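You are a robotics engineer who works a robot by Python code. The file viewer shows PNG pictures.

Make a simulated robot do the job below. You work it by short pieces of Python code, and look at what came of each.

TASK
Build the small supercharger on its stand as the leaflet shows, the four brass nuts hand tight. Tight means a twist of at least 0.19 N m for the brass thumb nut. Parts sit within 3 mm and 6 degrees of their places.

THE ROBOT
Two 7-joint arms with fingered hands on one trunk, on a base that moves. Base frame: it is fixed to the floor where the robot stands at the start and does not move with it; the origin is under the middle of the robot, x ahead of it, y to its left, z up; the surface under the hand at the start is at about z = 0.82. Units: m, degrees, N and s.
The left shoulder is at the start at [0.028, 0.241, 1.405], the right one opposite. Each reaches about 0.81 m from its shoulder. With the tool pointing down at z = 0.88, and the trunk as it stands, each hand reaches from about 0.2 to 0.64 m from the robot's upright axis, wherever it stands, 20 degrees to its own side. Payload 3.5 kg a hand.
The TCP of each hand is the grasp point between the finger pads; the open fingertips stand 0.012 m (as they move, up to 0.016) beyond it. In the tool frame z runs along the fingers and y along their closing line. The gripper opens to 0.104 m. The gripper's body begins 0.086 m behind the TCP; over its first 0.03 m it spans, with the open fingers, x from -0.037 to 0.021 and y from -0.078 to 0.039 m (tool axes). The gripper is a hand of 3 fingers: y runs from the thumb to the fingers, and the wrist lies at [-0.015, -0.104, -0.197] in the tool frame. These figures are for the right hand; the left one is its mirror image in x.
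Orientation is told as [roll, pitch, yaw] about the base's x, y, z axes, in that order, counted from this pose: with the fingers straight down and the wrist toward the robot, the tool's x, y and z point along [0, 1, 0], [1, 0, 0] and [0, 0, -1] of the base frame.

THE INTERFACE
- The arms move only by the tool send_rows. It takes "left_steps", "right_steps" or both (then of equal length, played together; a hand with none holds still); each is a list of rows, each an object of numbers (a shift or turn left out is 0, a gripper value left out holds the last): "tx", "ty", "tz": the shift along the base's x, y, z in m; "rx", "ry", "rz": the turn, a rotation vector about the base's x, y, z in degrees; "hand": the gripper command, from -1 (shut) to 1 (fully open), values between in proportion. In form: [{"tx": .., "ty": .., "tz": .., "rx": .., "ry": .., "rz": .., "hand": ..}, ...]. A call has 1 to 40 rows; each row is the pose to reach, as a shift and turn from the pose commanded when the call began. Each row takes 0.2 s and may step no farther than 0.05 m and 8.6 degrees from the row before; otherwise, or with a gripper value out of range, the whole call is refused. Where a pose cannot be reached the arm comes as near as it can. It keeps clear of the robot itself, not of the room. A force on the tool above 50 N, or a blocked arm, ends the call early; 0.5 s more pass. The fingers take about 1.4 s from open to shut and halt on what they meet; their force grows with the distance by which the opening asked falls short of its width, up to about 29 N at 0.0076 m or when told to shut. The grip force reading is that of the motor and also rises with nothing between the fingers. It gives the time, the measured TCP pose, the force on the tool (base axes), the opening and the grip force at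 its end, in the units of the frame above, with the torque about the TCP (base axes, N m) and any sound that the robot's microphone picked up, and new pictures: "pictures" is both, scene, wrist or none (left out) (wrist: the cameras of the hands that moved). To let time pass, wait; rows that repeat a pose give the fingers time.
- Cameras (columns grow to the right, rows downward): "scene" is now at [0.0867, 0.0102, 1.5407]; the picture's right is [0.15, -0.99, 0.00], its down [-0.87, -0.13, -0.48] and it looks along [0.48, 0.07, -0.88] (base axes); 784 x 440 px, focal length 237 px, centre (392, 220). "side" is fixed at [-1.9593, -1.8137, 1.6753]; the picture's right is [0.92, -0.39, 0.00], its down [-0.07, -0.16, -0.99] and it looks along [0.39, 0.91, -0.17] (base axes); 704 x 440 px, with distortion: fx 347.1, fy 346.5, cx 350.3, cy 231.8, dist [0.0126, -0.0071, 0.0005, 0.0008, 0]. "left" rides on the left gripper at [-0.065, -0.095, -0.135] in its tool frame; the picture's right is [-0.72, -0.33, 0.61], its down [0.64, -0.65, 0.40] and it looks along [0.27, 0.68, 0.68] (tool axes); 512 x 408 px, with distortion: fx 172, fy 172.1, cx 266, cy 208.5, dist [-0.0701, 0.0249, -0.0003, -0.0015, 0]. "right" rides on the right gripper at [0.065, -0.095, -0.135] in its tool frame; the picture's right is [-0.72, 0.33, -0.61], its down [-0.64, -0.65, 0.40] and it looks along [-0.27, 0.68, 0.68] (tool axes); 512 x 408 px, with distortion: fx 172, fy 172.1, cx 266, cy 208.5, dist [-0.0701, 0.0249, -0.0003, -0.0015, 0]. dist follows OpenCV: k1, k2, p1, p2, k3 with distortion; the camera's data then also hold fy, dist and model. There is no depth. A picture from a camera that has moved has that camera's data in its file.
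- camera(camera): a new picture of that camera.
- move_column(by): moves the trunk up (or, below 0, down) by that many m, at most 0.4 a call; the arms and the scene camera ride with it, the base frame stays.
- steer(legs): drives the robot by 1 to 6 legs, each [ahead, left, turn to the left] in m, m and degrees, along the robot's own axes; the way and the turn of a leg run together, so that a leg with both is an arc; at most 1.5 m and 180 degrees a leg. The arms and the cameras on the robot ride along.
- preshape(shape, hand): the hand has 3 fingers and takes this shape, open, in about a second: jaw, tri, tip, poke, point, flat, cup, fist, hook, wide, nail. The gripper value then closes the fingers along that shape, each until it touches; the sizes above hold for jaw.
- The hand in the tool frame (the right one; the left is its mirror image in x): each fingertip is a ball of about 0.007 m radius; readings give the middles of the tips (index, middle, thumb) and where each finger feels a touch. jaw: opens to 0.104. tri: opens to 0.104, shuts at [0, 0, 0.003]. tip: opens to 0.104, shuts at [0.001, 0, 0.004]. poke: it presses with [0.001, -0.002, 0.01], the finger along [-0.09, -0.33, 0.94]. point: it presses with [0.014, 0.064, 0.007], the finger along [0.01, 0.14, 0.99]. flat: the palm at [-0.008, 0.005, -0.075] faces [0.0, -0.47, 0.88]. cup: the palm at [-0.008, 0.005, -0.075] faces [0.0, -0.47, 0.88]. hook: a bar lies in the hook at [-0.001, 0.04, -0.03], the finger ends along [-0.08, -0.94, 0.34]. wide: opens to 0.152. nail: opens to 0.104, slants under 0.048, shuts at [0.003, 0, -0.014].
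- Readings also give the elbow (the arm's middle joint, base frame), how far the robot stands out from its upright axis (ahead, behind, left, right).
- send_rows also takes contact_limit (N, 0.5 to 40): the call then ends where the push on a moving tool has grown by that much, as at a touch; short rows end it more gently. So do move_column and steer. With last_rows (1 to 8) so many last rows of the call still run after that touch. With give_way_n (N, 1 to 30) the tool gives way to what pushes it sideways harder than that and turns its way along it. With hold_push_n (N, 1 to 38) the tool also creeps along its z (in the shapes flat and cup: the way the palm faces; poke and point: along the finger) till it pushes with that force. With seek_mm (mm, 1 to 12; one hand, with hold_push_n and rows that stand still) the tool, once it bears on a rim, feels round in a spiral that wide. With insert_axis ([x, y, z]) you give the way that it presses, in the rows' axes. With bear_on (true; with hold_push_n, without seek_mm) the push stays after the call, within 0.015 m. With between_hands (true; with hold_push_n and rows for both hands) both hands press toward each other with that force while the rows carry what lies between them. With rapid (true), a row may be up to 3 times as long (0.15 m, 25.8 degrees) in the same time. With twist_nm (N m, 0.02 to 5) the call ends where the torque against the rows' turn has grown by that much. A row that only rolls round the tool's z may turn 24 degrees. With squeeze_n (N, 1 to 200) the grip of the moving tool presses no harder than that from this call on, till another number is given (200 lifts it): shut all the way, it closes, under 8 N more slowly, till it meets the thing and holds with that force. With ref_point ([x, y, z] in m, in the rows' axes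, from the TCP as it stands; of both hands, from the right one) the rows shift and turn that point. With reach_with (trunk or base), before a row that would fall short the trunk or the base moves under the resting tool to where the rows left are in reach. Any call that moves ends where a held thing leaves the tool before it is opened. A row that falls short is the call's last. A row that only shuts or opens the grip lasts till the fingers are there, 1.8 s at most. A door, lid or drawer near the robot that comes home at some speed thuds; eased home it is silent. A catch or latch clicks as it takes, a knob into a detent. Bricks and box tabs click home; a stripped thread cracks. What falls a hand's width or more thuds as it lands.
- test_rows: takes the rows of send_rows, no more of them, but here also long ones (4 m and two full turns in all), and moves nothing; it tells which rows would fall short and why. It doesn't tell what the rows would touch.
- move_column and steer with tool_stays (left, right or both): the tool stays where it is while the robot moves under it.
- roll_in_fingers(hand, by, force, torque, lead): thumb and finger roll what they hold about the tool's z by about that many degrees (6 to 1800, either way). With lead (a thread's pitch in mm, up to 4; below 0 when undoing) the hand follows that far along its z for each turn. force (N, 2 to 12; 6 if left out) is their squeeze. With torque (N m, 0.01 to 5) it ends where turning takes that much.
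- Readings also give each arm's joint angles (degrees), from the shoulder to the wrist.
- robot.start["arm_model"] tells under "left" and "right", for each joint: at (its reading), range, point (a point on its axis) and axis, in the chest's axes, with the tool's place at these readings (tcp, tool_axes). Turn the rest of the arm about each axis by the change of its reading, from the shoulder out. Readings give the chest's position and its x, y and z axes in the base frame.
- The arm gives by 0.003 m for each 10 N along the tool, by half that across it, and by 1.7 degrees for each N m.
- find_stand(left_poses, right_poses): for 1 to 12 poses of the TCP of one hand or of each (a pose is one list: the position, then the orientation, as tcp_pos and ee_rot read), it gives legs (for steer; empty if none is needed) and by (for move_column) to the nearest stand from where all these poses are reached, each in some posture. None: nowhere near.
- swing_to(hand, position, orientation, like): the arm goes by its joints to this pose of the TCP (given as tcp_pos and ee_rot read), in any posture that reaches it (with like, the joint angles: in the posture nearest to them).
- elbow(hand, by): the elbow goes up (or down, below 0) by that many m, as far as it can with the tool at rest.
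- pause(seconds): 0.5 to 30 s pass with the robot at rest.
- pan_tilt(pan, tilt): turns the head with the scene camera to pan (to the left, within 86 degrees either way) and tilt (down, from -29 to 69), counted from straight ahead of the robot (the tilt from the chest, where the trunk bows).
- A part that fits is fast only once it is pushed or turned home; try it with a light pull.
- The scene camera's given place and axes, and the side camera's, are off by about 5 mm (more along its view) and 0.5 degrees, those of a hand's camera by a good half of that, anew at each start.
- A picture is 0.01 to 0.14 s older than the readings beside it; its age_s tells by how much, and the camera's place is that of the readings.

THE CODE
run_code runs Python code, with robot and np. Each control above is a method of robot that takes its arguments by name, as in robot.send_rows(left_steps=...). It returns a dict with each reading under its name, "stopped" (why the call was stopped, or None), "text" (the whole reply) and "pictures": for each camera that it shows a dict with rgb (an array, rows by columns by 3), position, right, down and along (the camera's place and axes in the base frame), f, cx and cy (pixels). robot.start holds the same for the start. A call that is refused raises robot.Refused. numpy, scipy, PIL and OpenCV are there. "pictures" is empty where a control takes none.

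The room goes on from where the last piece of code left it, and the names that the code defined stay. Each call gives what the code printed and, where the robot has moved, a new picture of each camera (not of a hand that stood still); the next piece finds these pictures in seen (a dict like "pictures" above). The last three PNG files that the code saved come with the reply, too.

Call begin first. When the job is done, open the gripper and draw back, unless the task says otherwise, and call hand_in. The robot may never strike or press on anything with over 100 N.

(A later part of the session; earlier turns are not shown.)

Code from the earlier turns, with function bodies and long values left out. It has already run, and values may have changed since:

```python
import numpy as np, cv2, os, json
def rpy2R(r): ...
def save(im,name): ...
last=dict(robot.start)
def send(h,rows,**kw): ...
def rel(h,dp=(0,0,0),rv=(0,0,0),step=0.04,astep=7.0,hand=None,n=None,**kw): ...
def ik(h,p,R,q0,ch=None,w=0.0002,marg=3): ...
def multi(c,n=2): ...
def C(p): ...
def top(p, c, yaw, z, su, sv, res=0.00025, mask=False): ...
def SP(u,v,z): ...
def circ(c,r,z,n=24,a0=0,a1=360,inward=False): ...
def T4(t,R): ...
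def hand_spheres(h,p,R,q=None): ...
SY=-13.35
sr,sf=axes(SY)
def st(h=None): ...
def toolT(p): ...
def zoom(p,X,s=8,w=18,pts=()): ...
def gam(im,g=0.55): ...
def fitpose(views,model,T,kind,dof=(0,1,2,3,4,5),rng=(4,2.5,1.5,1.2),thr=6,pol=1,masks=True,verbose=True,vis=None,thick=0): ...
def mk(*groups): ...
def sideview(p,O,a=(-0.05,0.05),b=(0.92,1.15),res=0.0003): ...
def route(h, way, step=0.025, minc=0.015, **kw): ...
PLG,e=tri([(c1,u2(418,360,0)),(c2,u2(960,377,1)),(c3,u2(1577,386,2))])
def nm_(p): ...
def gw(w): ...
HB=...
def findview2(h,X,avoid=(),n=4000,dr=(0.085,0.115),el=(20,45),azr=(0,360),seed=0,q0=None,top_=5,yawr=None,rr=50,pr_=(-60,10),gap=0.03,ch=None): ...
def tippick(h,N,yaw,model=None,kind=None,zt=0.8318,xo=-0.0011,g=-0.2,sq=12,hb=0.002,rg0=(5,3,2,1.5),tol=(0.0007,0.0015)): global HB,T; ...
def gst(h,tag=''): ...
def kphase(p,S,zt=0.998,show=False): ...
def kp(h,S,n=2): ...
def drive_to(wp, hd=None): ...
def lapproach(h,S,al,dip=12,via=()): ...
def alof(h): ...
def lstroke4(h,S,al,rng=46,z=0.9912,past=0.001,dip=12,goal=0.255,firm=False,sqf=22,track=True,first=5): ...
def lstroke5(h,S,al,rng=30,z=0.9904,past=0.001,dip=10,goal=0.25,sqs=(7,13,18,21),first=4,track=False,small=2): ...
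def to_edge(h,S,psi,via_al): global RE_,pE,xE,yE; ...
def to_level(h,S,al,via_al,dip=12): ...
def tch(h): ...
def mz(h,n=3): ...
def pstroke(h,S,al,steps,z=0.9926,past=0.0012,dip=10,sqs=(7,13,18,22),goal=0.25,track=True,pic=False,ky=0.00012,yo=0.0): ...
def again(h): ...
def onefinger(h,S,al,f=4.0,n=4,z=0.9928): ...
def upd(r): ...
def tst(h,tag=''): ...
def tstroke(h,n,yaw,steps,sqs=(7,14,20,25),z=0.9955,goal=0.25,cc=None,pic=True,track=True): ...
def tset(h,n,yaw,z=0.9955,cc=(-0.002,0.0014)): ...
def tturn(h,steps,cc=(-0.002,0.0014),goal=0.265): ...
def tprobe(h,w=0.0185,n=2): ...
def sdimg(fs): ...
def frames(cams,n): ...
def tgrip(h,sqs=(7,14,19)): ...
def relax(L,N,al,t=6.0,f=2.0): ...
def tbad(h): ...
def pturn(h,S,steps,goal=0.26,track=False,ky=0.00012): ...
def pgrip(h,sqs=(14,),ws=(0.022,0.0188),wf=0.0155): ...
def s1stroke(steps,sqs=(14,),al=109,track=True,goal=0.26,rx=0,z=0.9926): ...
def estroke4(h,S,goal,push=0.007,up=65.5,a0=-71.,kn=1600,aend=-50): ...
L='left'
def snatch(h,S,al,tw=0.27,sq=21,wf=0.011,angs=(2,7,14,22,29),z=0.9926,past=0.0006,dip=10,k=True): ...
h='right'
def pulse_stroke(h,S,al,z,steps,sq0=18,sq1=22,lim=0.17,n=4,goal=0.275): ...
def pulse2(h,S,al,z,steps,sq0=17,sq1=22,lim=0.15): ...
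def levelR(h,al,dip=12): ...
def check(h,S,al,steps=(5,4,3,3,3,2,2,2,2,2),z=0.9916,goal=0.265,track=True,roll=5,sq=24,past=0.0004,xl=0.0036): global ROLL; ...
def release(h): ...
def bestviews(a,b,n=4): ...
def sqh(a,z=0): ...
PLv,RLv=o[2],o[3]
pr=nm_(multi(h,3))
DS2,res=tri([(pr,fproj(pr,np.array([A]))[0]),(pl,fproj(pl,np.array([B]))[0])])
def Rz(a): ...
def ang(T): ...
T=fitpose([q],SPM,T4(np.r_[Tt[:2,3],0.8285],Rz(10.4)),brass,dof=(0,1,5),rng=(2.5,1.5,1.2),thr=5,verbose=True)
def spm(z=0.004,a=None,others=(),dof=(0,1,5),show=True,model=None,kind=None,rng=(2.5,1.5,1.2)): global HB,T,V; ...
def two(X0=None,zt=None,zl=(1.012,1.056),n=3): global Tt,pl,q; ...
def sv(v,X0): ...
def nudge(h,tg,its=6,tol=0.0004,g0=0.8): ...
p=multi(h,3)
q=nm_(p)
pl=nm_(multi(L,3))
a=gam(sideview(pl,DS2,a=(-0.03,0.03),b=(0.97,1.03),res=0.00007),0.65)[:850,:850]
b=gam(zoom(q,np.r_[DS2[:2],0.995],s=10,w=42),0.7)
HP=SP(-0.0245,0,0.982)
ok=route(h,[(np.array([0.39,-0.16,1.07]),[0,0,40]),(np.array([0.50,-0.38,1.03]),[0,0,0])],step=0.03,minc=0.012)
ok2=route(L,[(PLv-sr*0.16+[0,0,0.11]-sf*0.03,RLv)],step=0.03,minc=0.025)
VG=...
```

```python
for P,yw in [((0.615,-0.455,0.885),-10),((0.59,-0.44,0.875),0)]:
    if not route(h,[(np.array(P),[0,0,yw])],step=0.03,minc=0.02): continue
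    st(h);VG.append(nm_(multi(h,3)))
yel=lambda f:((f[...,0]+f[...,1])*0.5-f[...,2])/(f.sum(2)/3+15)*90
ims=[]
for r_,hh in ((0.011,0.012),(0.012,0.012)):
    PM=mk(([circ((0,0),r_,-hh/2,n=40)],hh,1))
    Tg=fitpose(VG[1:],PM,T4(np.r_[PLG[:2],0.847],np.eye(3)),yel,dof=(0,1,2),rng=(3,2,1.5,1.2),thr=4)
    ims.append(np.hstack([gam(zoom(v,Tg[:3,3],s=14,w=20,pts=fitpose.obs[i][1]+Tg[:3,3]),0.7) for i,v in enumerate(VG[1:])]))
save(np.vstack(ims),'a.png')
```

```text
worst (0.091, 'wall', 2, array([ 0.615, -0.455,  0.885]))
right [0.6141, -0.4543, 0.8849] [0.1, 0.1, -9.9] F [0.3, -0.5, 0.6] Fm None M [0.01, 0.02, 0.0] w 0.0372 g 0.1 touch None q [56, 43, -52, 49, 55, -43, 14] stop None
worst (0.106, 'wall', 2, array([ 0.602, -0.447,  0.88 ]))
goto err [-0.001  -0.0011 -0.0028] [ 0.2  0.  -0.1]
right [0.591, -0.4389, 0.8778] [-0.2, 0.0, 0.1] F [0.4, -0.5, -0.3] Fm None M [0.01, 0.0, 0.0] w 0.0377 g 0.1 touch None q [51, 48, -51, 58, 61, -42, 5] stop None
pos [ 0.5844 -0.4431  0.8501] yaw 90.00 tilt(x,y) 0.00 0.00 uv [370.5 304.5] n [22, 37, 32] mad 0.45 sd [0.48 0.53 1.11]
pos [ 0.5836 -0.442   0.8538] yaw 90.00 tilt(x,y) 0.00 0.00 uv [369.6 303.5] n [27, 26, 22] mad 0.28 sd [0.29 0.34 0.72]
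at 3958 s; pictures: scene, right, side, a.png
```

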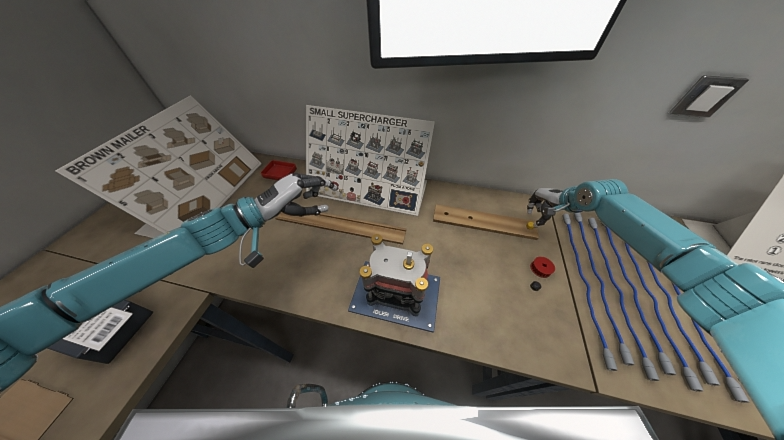

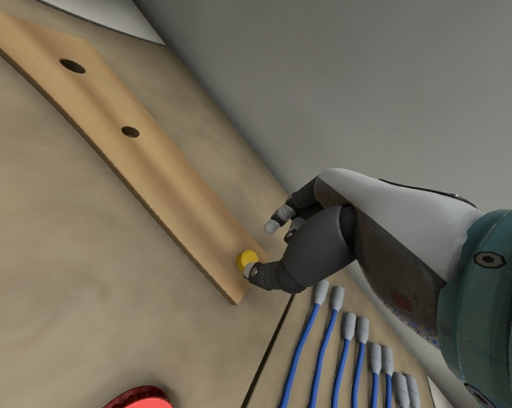

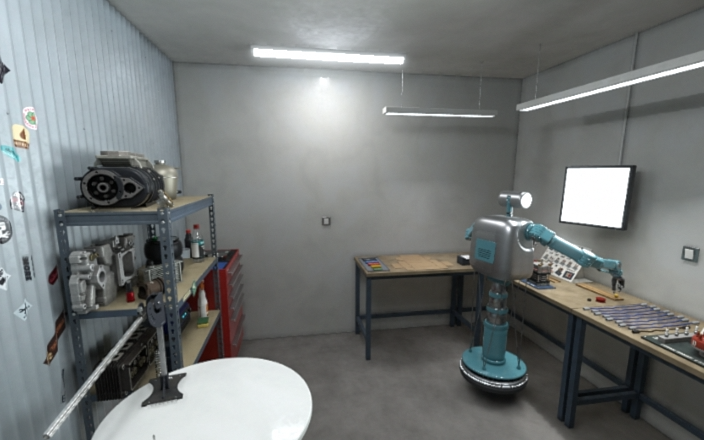

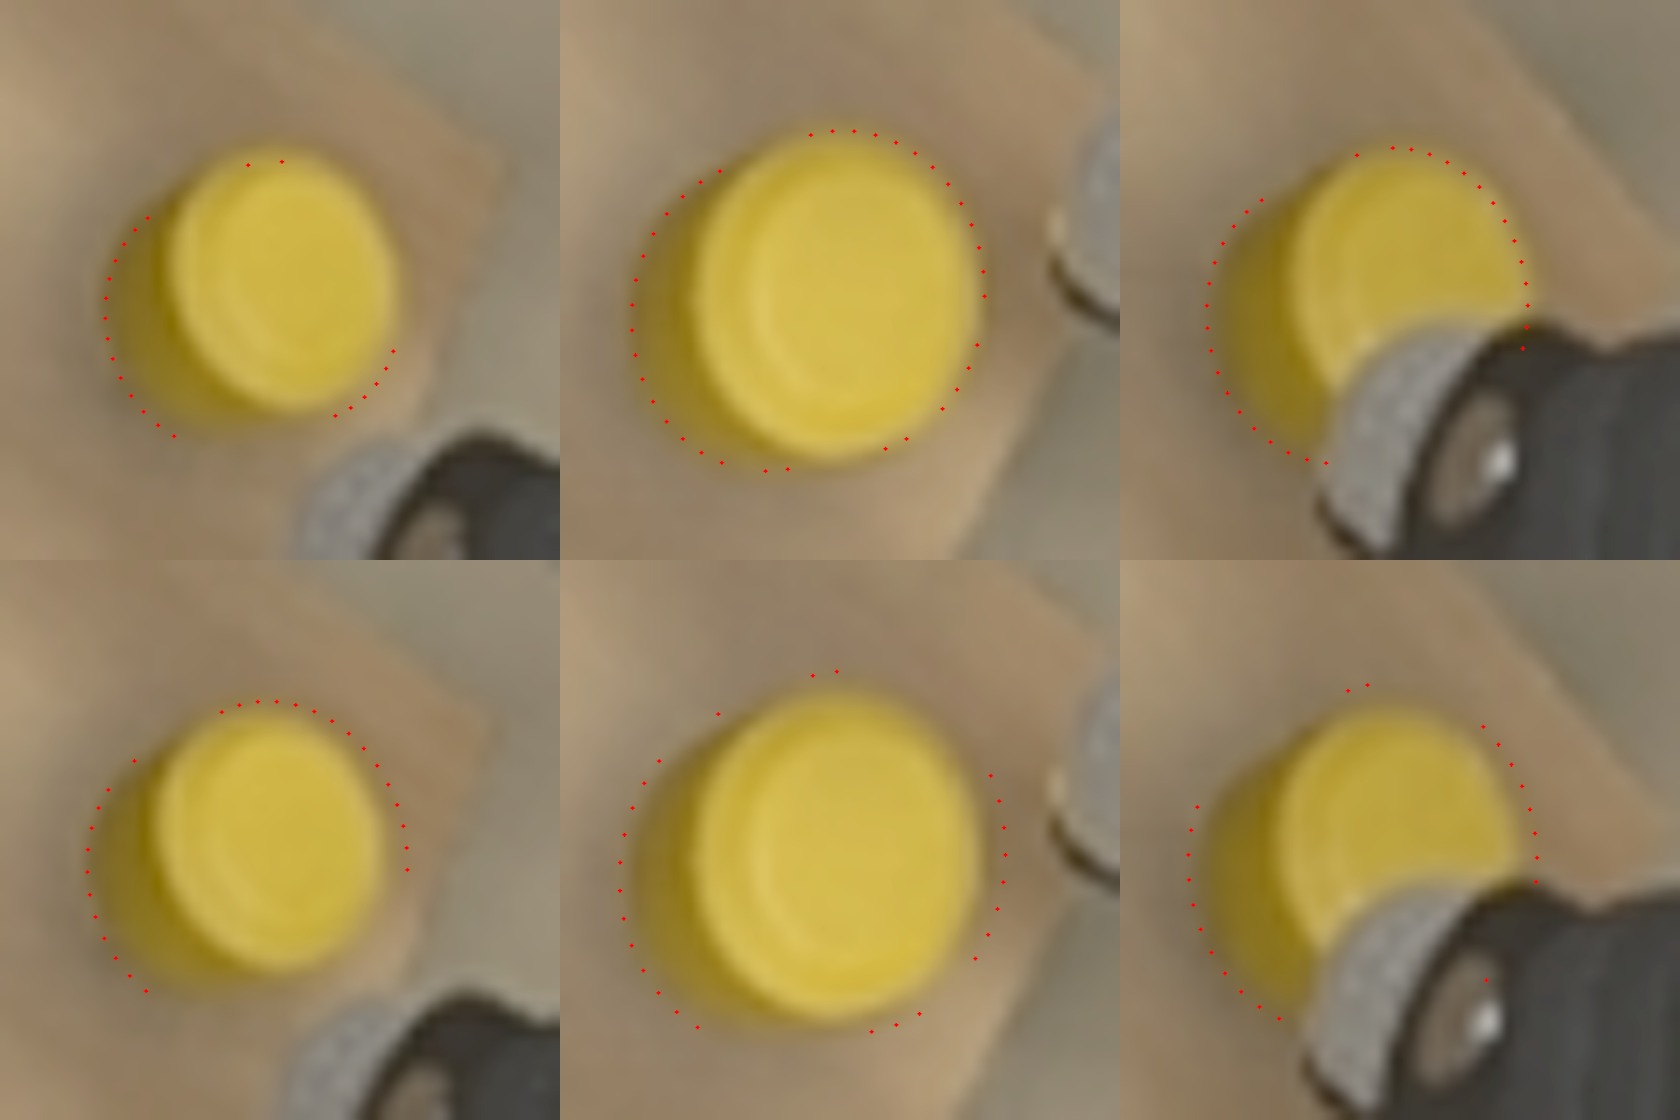

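```python
PM=mk(([circ((0,0),0.011,-0.006,n=40)],0.012,1))
Tg=fitpose(VG[1:],PM,T4(np.r_[PLG[:2],0.8475],np.eye(3)),yel,dof=(0,1),rng=(3,2,1.5,1.2),thr=4)
ok=tippick(h,Tg[:3,3],-5,model=PM,kind=yel,zt=0.8486,xo=-0.0006,g=gw(0.036),sq=11,hb=-0.001); print(ok)
```

```text
pos [ 0.5855 -0.4442  0.8475] yaw 90.00 tilt(x,y) 0.00 0.00 uv [371.3 305.8] n [26, 39, 31] mad 0.49 sd [0.19 0.2 ]
worst (0.12, 'wall', 2, array([ 0.588, -0.442,  0.883]))
goto err [-0.0029  0.001   0.0011] [-0.1  0.  -0.2]
pos [ 0.587  -0.4454  0.8475] yaw 90.00 tilt(x,y) 0.00 0.00 uv [372.2 307.5] n [40] mad 0.38 sd [0.22 0.18]
in hand [-0.7  0.3  4.6] dz -3.5 [0.8, -0.2, -0.3]
in hand [0.1 2.2 2.3] dz -1.2 [0.1, -0.3, -0.3]
in hand [-1.9 -1.3  2.7] dz -1.6 [0.4, -0.5, 0.1]
in hand [-0.7 -0.1  1. ] dz 0.1 [-0.1, 0.2, 0.2]
right [0.5884, -0.444, 0.8481] [0.1, 0.0, -5.4] F [0.9, -0.2, -0.1] Fm [-0.06, 0.01, 0.06] M [-0.04, -0.01, -0.01] w 0.0154 g 11.2 touch [[0.0009, 0.0081, 0.0037], None, [0.0003, -0.013, 0.0034]] q [49, 46, -53, 55, 57, -38, 13] stop None
[[0.0002, 0.013, 0.0037], [-0.009, -0.0031, -0.054], [0.0005, -0.0173, 0.0028]]
right [0.5881, -0.4419, 0.8792] [0.1, -0.1, -5.4] F [0.8, 0.2, 0.5] Fm None M [-0.01, -0.03, -0.01] w 0.0154 g 11.1 touch [[0.0017, 0.0086, 0.0035], None, [0.0011, -0.013, 0.0032]] q [50, 49, -52, 62, 55, -42, 16] stop None
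pos [ 0.5875 -0.4431  0.8779] yaw 90.00 tilt(x,y) 0.00 0.00 uv [369.7 307.5] n [32] mad 0.28 sd [0.18 0.13]
[-0.7019 -0.3226  0.9986]
True
at 3966 s; pictures: scene, right, side, a.png
```

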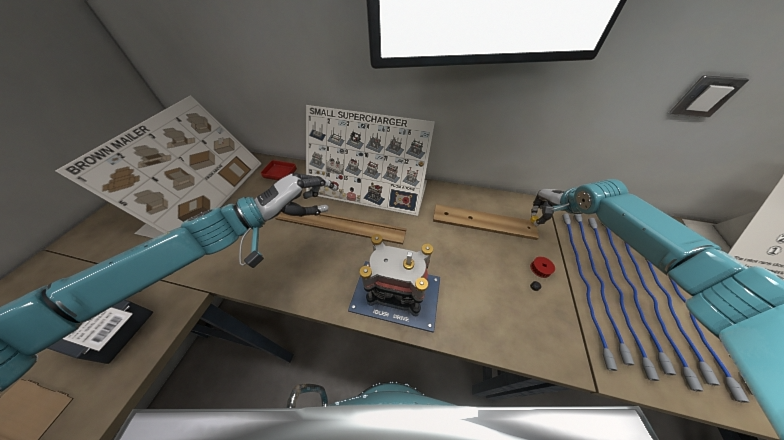

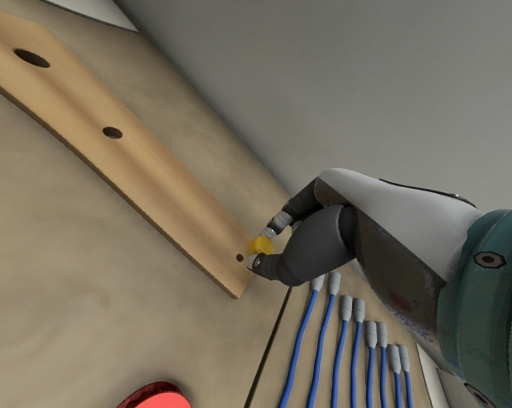

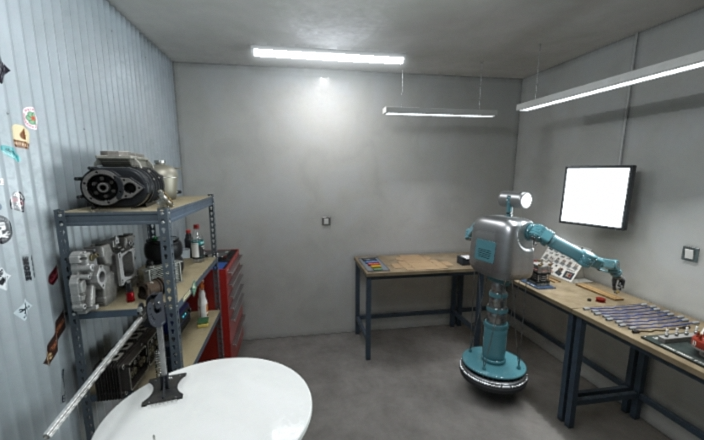

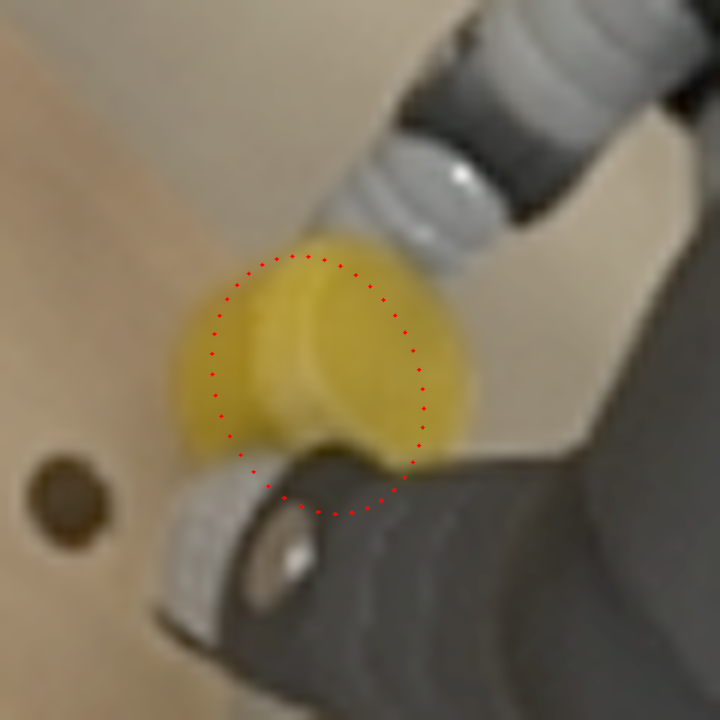

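```python
ok=route(h,[(np.array([0.52,-0.33,0.89]),[0,0,5]),(np.array([0.42,-0.24,0.89]),[0,0,15])],step=0.03,minc=0.02);st(h)
r=upd(robot.move_column(by=0.11));print(r['stopped'],last['chest position']);st(h);st(L)
av=[]
for z in (1.06,1.02,0.995):
    P=np.r_[HP[:2],z];R=rpy2R([0,0,15]);q_,e=ik(h,P,R,np.array([47,16,-74,115,15,-97,70.]));av+=hand_spheres(h,P,R,q_)
outL=findview2(L,HP+[0,0,0.012],avoid=av,n=9000,dr=(0.10,0.17),el=(12,32),azr=(40,110),rr=60,pr_=(-80,0),yawr=(-110,20),top_=10,gap=0.025)
```

```text
worst (0.111, 'nuts', 9, array([ 0.42, -0.24,  0.89]))
goto err [0.0006 0.0035 0.0012] [ 0.2 -0.2 -0.2]
right [0.419, -0.2375, 0.8904] [-0.1, 0.1, 14.8] F [-0.2, 0.0, 0.1] Fm None M [0.01, 0.03, -0.01] w 0.0154 g 10.9 touch [[0.0013, 0.0078, 0.0045], None, [0.0016, -0.012, 0.0032]] q [32, 59, -56, 120, 28, -57, 48] stop None
None [0.0052, 0.0023, 1.3894]
right [0.4199, -0.2394, 1.0003] [-0.3, -0.3, 14.8] F [1.0, -0.5, 0.3] Fm None M [-0.01, 0.01, -0.01] w 0.0149 g 11.1 touch [[0.0009, 0.0077, 0.0042], None, [0.0022, -0.0133, 0.0031]] q [20, 52, -41, 117, 30, -60, 36] stop None
left [0.4982, 0.1444, 1.1691] [-3.8, -54.7, -51.5] F [-0.1, -0.8, 0.0] Fm None M [0.02, 0.0, -0.03] w 0.0386 g 0.1 touch None q [40, 57, -59, 100, 5, 19, 58] stop None
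[2383 1575  906  435  307    0    0]
0.103 [0.512 0.018 1.001] [ -2. -48. -50.] [ 33.  26. -61.  74.  -3.  16.  44.] [431. 168.] 0.023 cam uv [-0.114 -0.041  1.023] el 17 az 101
0.104 [0.519 0.038 0.999] [ 10. -38. -52.] [ 35.  30. -64.  85.  -9.  -5.  46.] [448. 137.] 0.034 cam uv [-0.109 -0.042  1.038] el 25 az 103
0.101 [0.475 0.062 0.918] [-10. -12. -33.] [ 50.  32. -89.  82.  24. -20.  52.] [384. 123.] 0.026 cam uv [-0.101 -0.048  1.04 ] el 27 az 109
0.105 [0.488 0.059 0.926] [-32. -24. -12.] [ 26.  28. -58.  77.   7.  -4.  63.] [445. 165.] 0.026 cam uv [-0.109 -0.053  1.024] el 17 az 109
0.104 [0.509 0.025 0.974] [-26. -42. -29.] [ 33.  25. -63.  68.   5.  17.  55.] [442. 193.] 0.022 cam uv [-0.115 -0.041  1.024] el 17 az 101
0.103 [0.459 0.068 0.894] [-36.  -5.  -4.] [ 31.  31. -68.  79.  19. -16.  72.] [459. 170.] 0.021 cam uv [-0.108 -0.047  1.033] el 22 az 106
0.106 [0.508 0.052 0.946] [-13. -30. -34.] [ 38.  30. -71.  76.   3.  -1.  57.] [437. 123.] 0.032 cam uv [-0.117 -0.042  1.024] el 16 az 101
0.106 [0.501 0.03  0.957] [-12. -27. -41.] [ 51.  30. -88.  76.   9.  -0.  62.] [419. 169.] 0.022 cam uv [-0.111 -0.035  1.045] el 29 az 99
0.106 [0.518 0.068 0.995] [ 17. -31. -48.] [ 33.  32. -64.  93. -15. -22.  47.] [443.  95.] 0.033 cam uv [-0.105 -0.051  1.039] el 26 az 109
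0.11 [0.512 0.013 0.992] [ -4. -40. -54.] [ 45.  28. -76.  73.  -3.  13.  56.] [435. 173.] 0.025 cam uv [-0.12  -0.031  1.039] el 24 az 94
at 3971 s; pictures: scene, right, left, side
```

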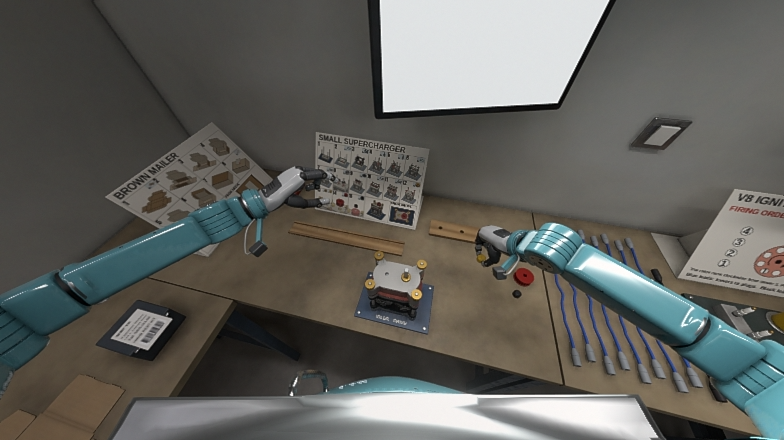

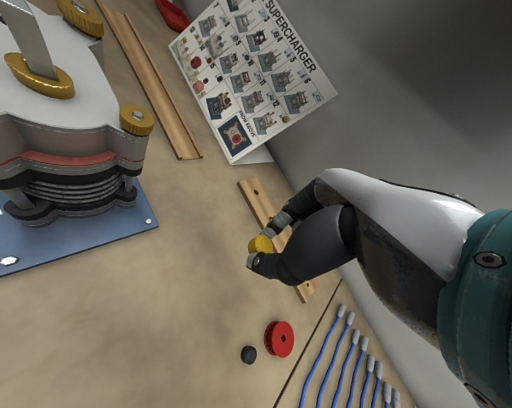

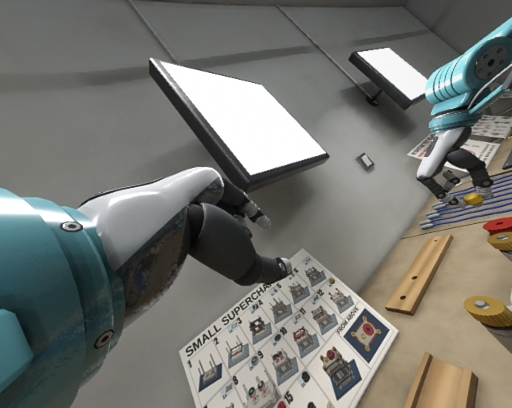

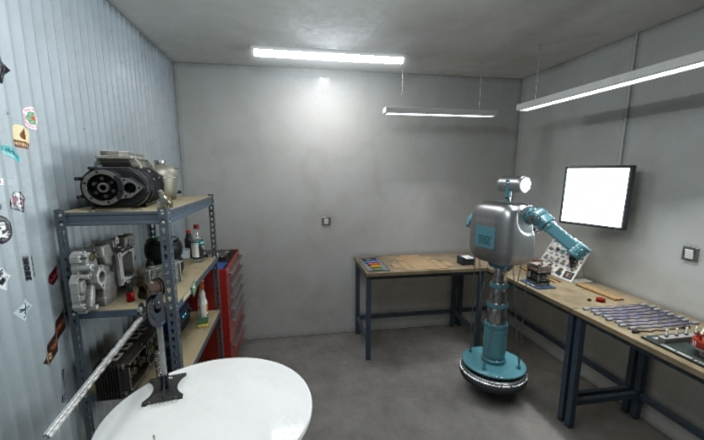

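```python
o=outL[1];PLp,RLp=o[2],o[3]
ok=route(L,[(PLp-sr*0.07+[0,0,0.05],RLp),(PLp,RLp)],step=0.03,minc=0.025);st(L)
pl0=nm_(multi(L,3))
ok=ok and route(h,[(np.array([0.40,-0.16,1.068]),[0,0,15]),(np.r_[HP[:2],1.068],[0,0,15]),(np.r_[HP[:2],1.028],[0,0,15])],step=0.025,minc=0.008);st(h)
p=multi(h,3);q=nm_(p);Tt=toolT(p);pl=nm_(multi(L,3))
a=gam(sideview(pl,HP,a=(-0.03,0.03),b=(0.975,1.04),res=0.00008),0.65)[:800,:750]
b=gam(top(q,HP,SY,0.982,0.012,0.012,0.00003),0.7)[:800,:500]
save(np.hstack([a,gam(zoom(q,np.r_[HP[:2],1.0],s=10,w=40),0.7)]),'a.png')
save(np.hstack([gam(top(v,HP,SY,0.982,0.012,0.012,0.00004),0.7) for v in (q,pl0,pr)]),'b.png')
```

```text
worst (0.034, 'nuts', 9, array([0.519, 0.038, 0.999]))
left [0.5185, 0.0383, 1.0014] [9.4, -37.7, -51.7] F [-0.5, -0.2, 0.6] Fm None M [0.01, 0.03, 0.01] w 0.0386 g 0.0 touch None q [36, 31, -65, 85, -10, -5, 48] stop None
worst (0.034, 'drive', 1, array([0.379, 0.011, 1.028]))
goto err [-0.0025 -0.0022 -0.0001] [-0.3 -0.2  0.3]
right [0.3776, 0.011, 1.0271] [0.3, 0.2, 15.3] F [0.5, 0.3, -0.5] Fm None M [0.02, 0.01, 0.04] w 0.0149 g 10.6 touch [[0.0016, 0.009, 0.0038], None, [0.0006, -0.0139, 0.0026]] q [32, 13, -62, 114, 5, -91, 51] stop None
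at 3978 s; pictures: scene, right, left, side, a.png, b.png
```

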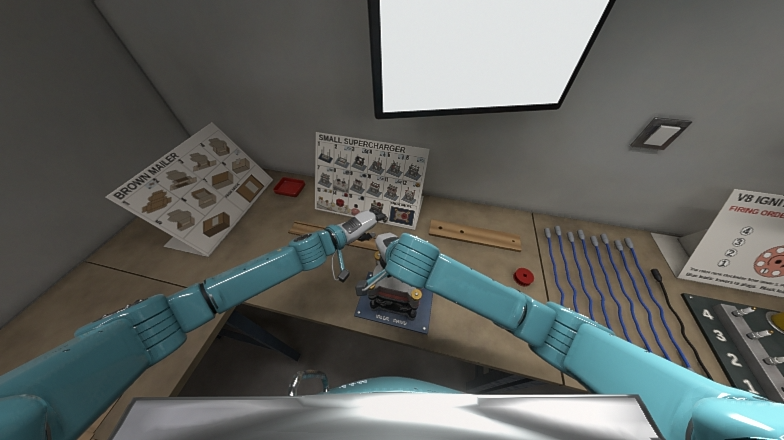

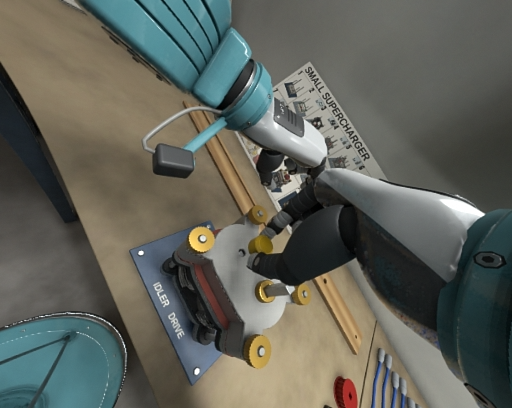

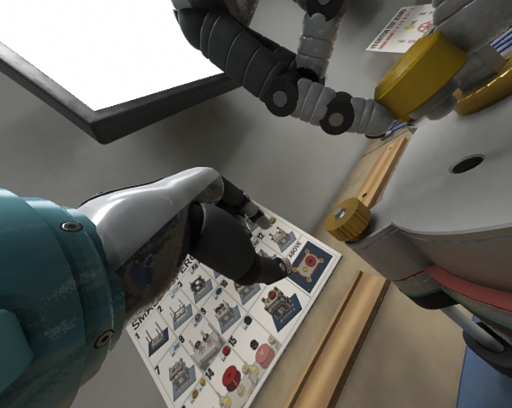

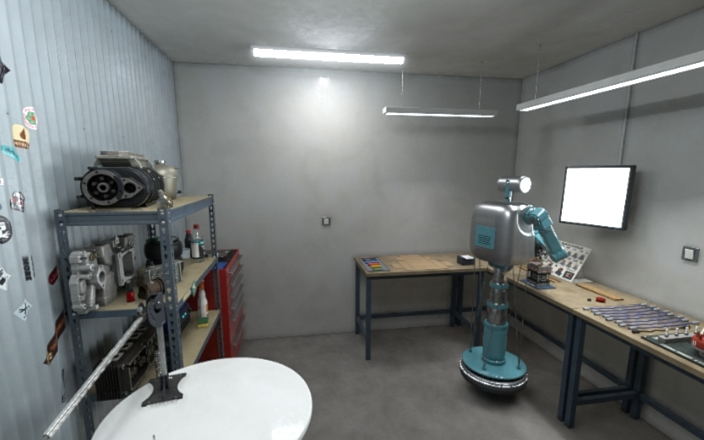

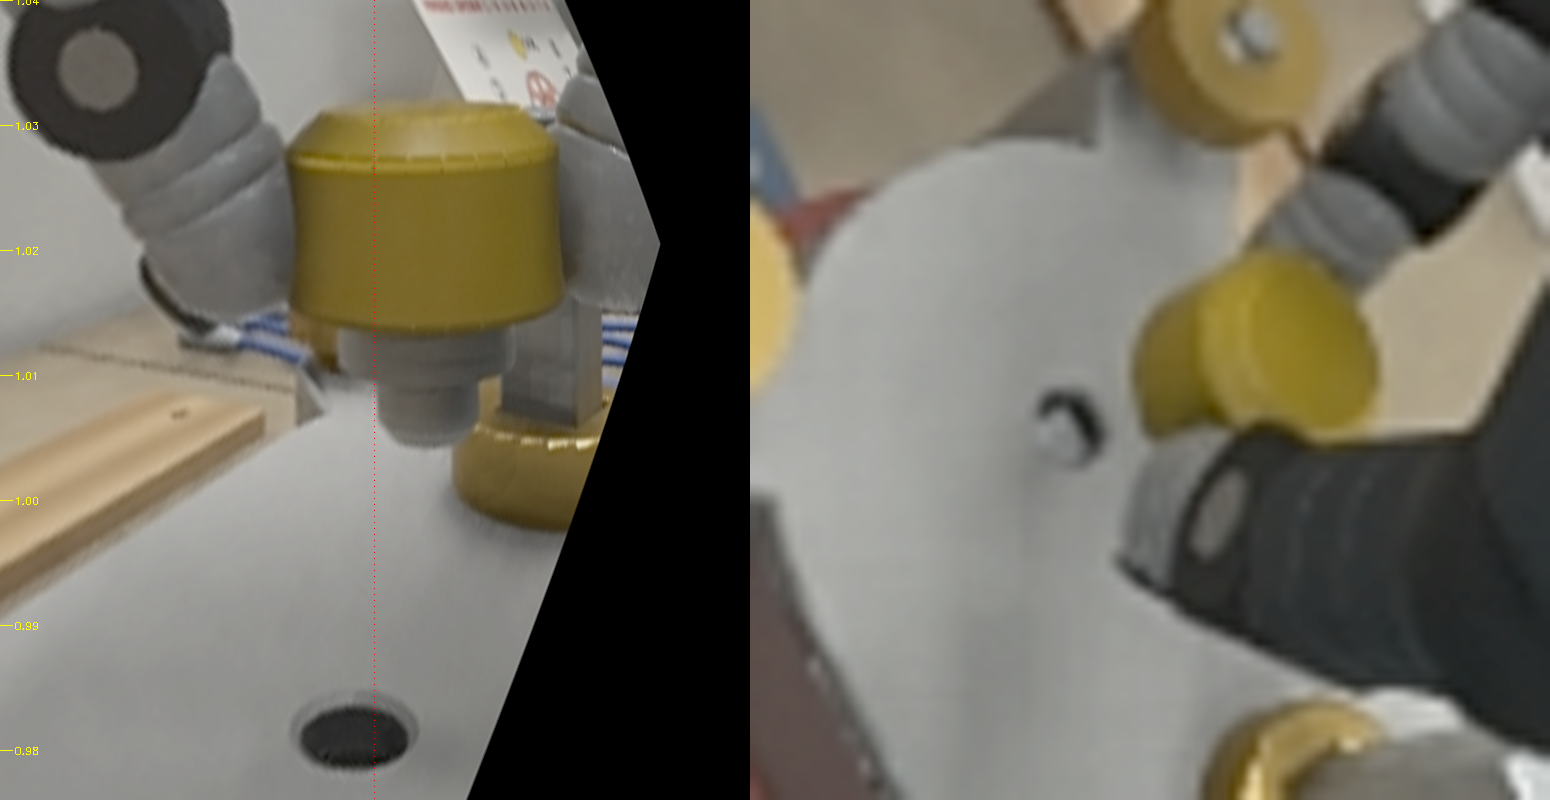

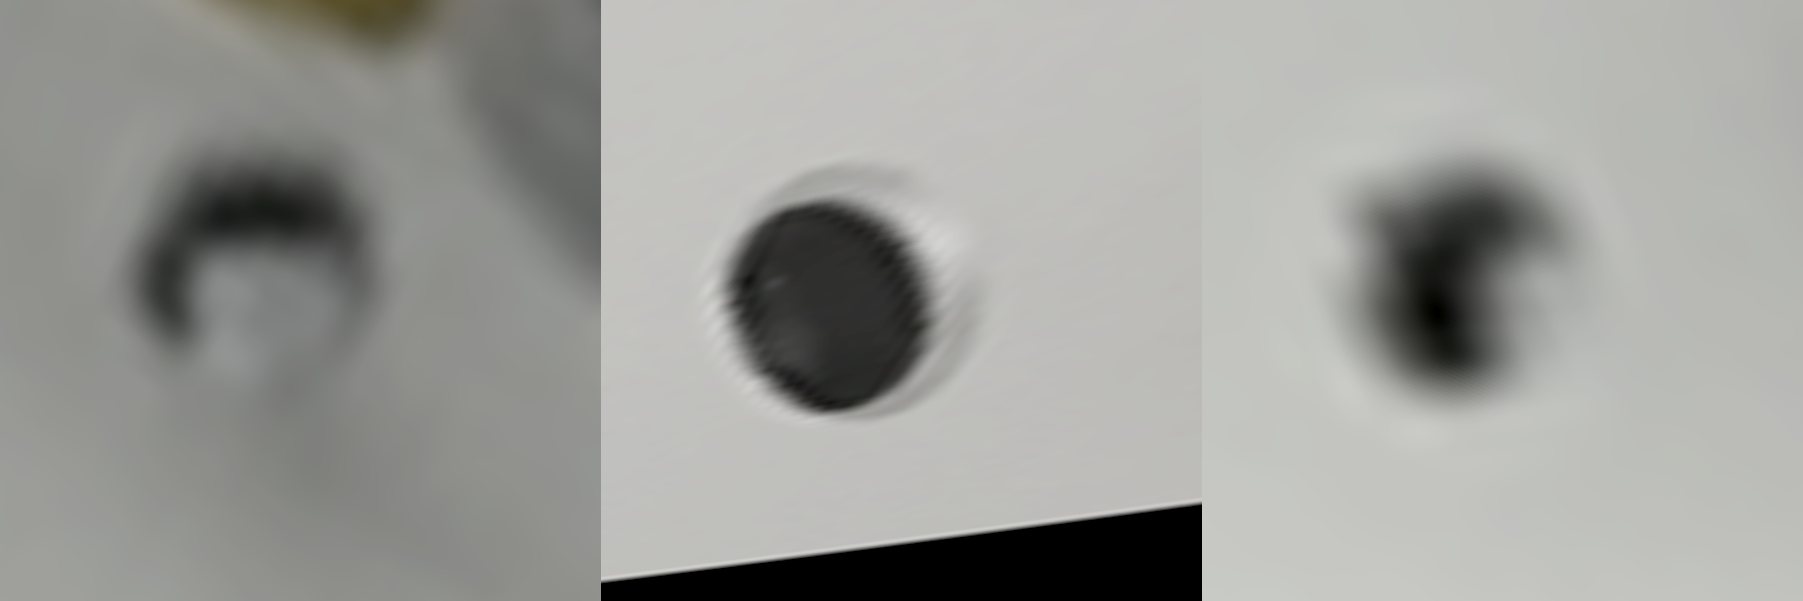

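```python
HP2=SP(-0.0262,0.0008,0.982)
def plugm(show=True):
    global T,HB,q,pl,Tt
    p=multi(h,2);q=nm_(p);Tt=toolT(p);pl=nm_(multi(L,2))
    T0=Tt@HB;T0[:3,:3]=np.eye(3)
    T=fitpose([q,pl],PM,T0,yel,dof=(0,1,2),rng=(5,3,2,1.5),thr=4);HB=np.linalg.inv(Tt)@T
    e=HP2-T[:3,3];print('in hand',(HB[:3,3]*1000).round(1),'err uv',round(e@sr*1000,1),round(e@sf*1000,1),'z',T[2,3].round(4),last['right_wrist_force'])
    if show:
        a=gam(sideview(pl,HP2,a=(-0.02,0.02),b=(0.975,1.025),res=0.00008),0.65)[:620,:500]
        c=gam(sideview(q,HP2,a=(-0.02,0.02),b=(0.97,1.02),res=0.00008),0.65)[:620,:500]
        save(np.hstack([a,c,gam(zoom(q,T[:3,3],s=10,w=31,pts=fitpose.obs[0][1]+T[:3,3]),0.7)]),'a.png')
    return e
HB[:3,3]=[0.0005,-0.002,-0.001]
e=plugm(False)
rel(h,np.r_[e[:2]*0.9,-0.014],step=0.005,contact_limit=3);e=plugm()
```

```text
pos [0.3761 0.0115 1.0286] yaw 90.00 tilt(x,y) 0.00 0.00 uv [-23.7  -3.2] n [30, 21] mad 0.21 sd [0.03 0.11 0.05]
in hand [ 0.9 -1.7 -1.9] err uv -2.5 4.0 z 1.0286 [0.5, 0.3, -0.5]
pos [0.3788 0.0145 1.0143] yaw 90.00 tilt(x,y) 0.00 0.00 uv [-27.3  -1.3] n [33, 21] mad 0.32 sd [0.1  0.19 0.1 ]
in hand [ 1.3 -1.8 -2.3] err uv 1.1 2.1 z 1.0143 [-0.3, -0.1, 0.2]
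at 3979 s; pictures: scene, right, side, a.png
```

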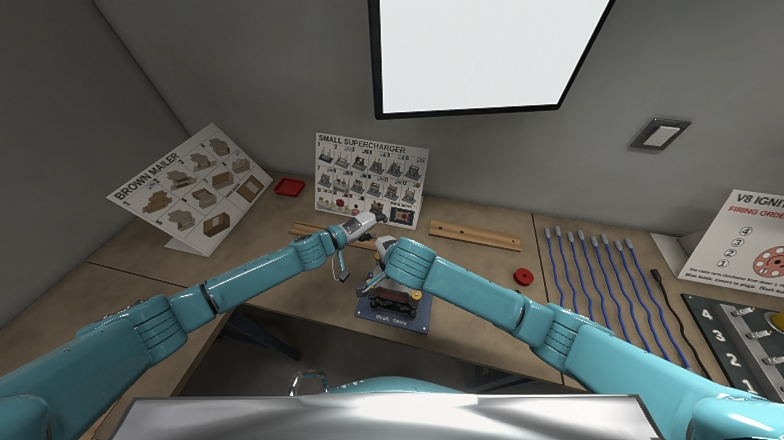

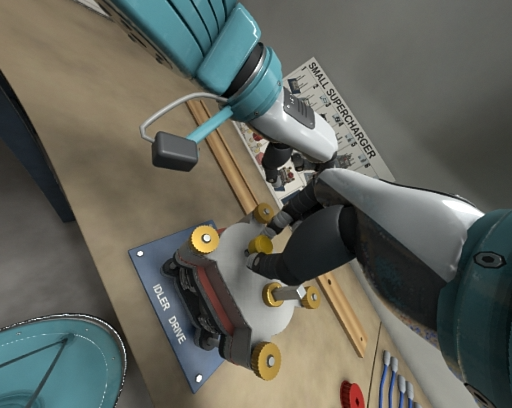

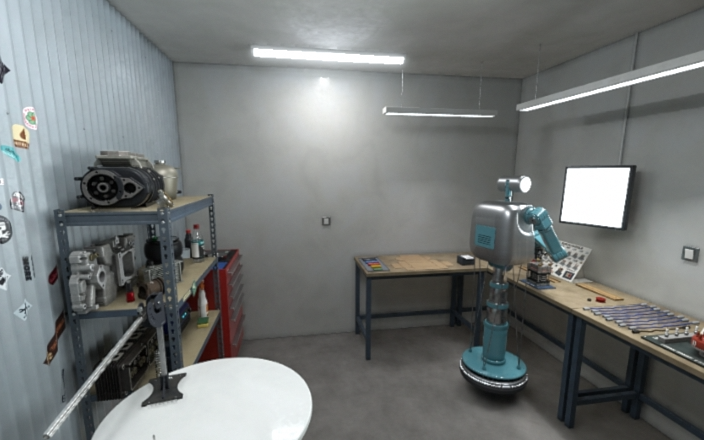

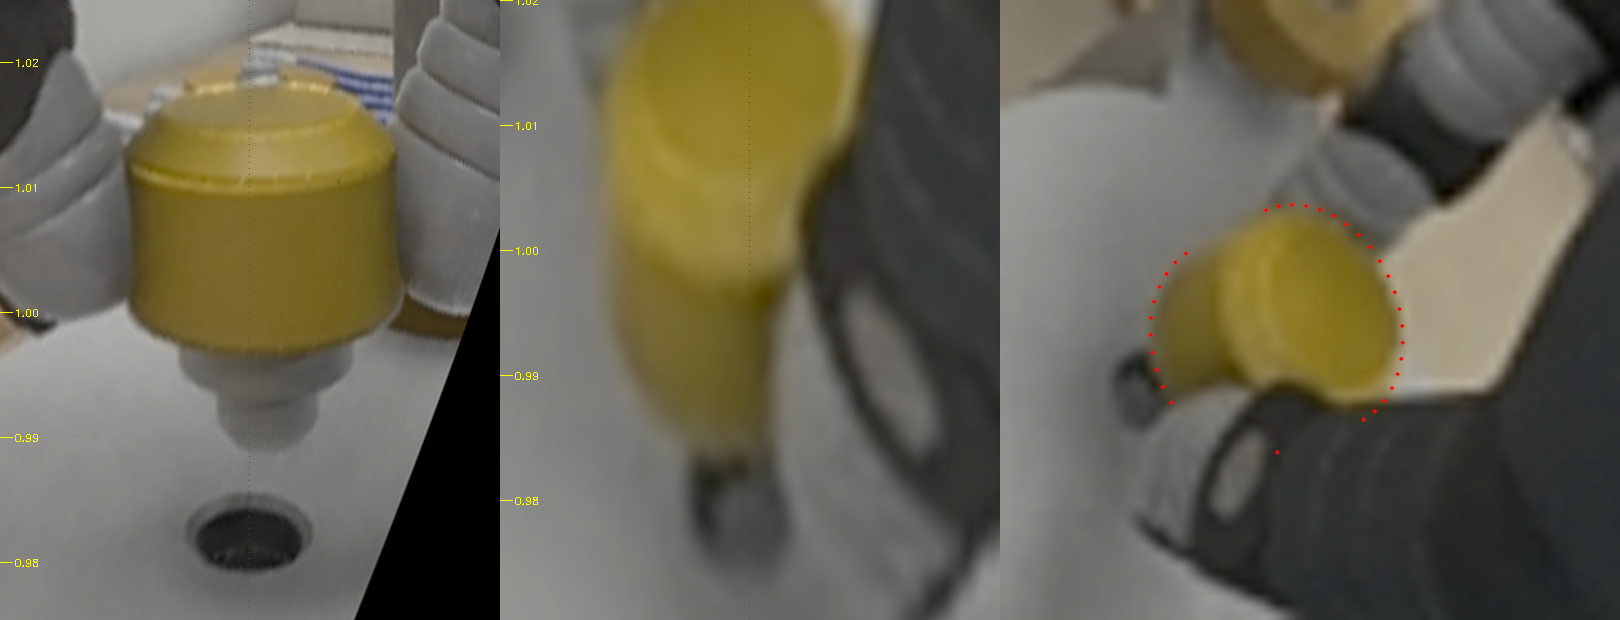

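```python
tg=Tt[:3,3]+sr*0.0006+sf*0.0018+[0,0,-0.0052]
nudge(h,tg,its=4,tol=0.0005);e=plugm()
```

```text
nudge err [-0.  -0.1 -0.2] 2
pos [0.3797 0.0138 1.0102] yaw 90.00 tilt(x,y) 0.00 0.00 uv [-26.8  -0.2] n [34, 28] mad 0.46 sd [0.18 0.27 0.14]
in hand [ 1.7 -2.5 -3.2] err uv 0.6 1.0 z 1.0102 [-0.4, 0.1, -0.6]
at 3980 s; pictures: scene, right, side, a.png
```

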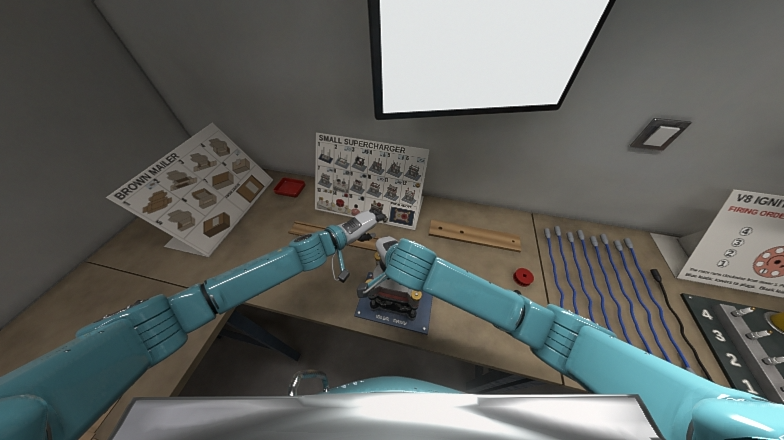

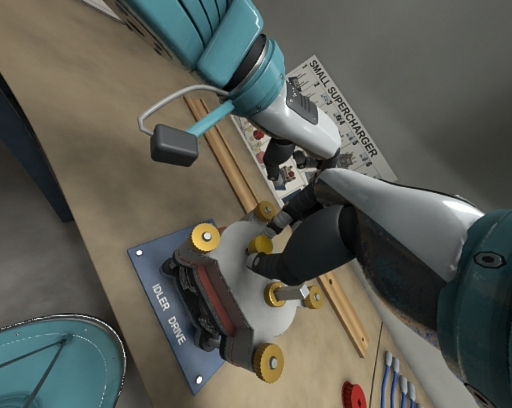

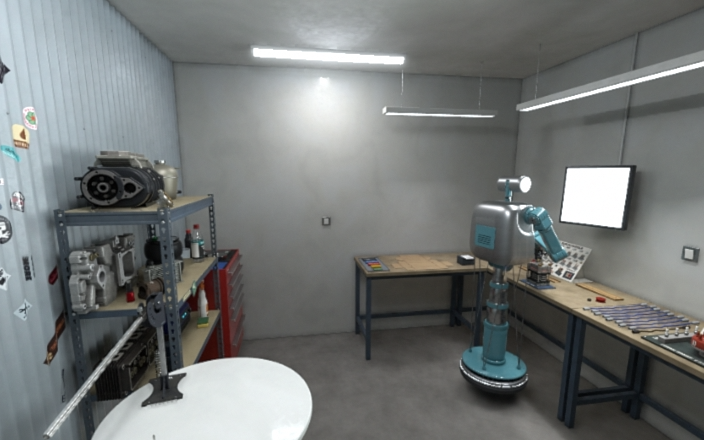

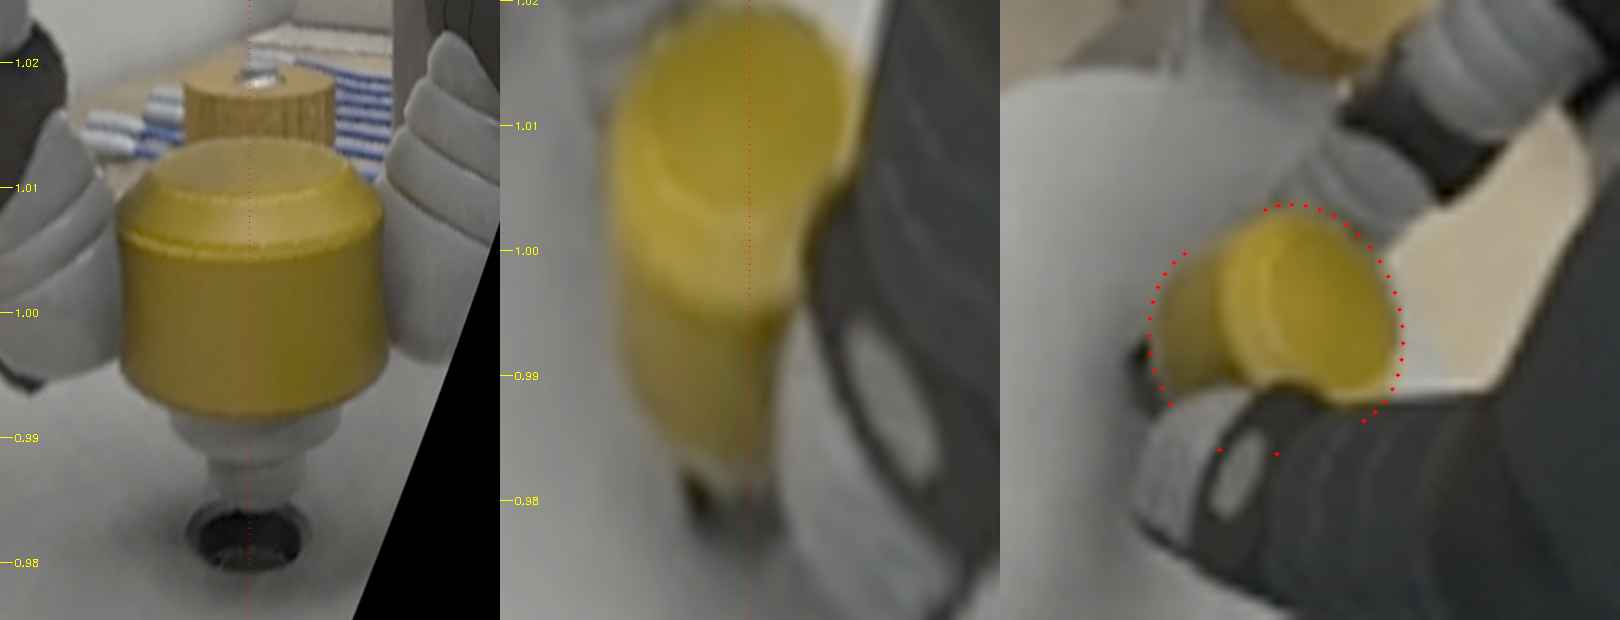

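```python
rel(h,sr*-0.0006+sf*0.0003+[0,0,-0.0095],step=0.001,contact_limit=2.5);st(h);e=plugm()
```

```text
>>  | stopped in row 7 (right hand): the force on the tool changed by as much as was asked; the commanded pose now lies on the row's line, as far along as the tool got
STOPPED: stopped in row 7 (right hand): the force on the tool changed by as much as was asked; the commanded pose now lies on the row's line, as far along as the tool got
right [0.3816, 0.0138, 1.003] [0.3, 0.1, 15.4] F [-0.5, 0.2, 1.0] Fm None M [-0.02, 0.02, -0.01] w 0.0148 g 10.6 touch [[0.0006, 0.0087, 0.004], None, [0.0008, -0.013, 0.0032]] q [31, 13, -63, 109, 4, -86, 52] stop stopped in row 7 (right hand): the force on the tool changed by as much as was asked; the commanded pose now lies on the row's line, as far along as the tool got
pos [0.3801 0.0137 1.0056] yaw 90.00 tilt(x,y) 0.00 0.00 uv [-26.8   0.2] n [31, 21] mad 0.46 sd [0.11 0.27 0.22]
in hand [ 0.9 -2.  -2.4] err uv 0.6 0.6 z 1.0056 [-0.5, 0.2, 1.0]
at 3982 s; pictures: scene, right, side, a.png
```

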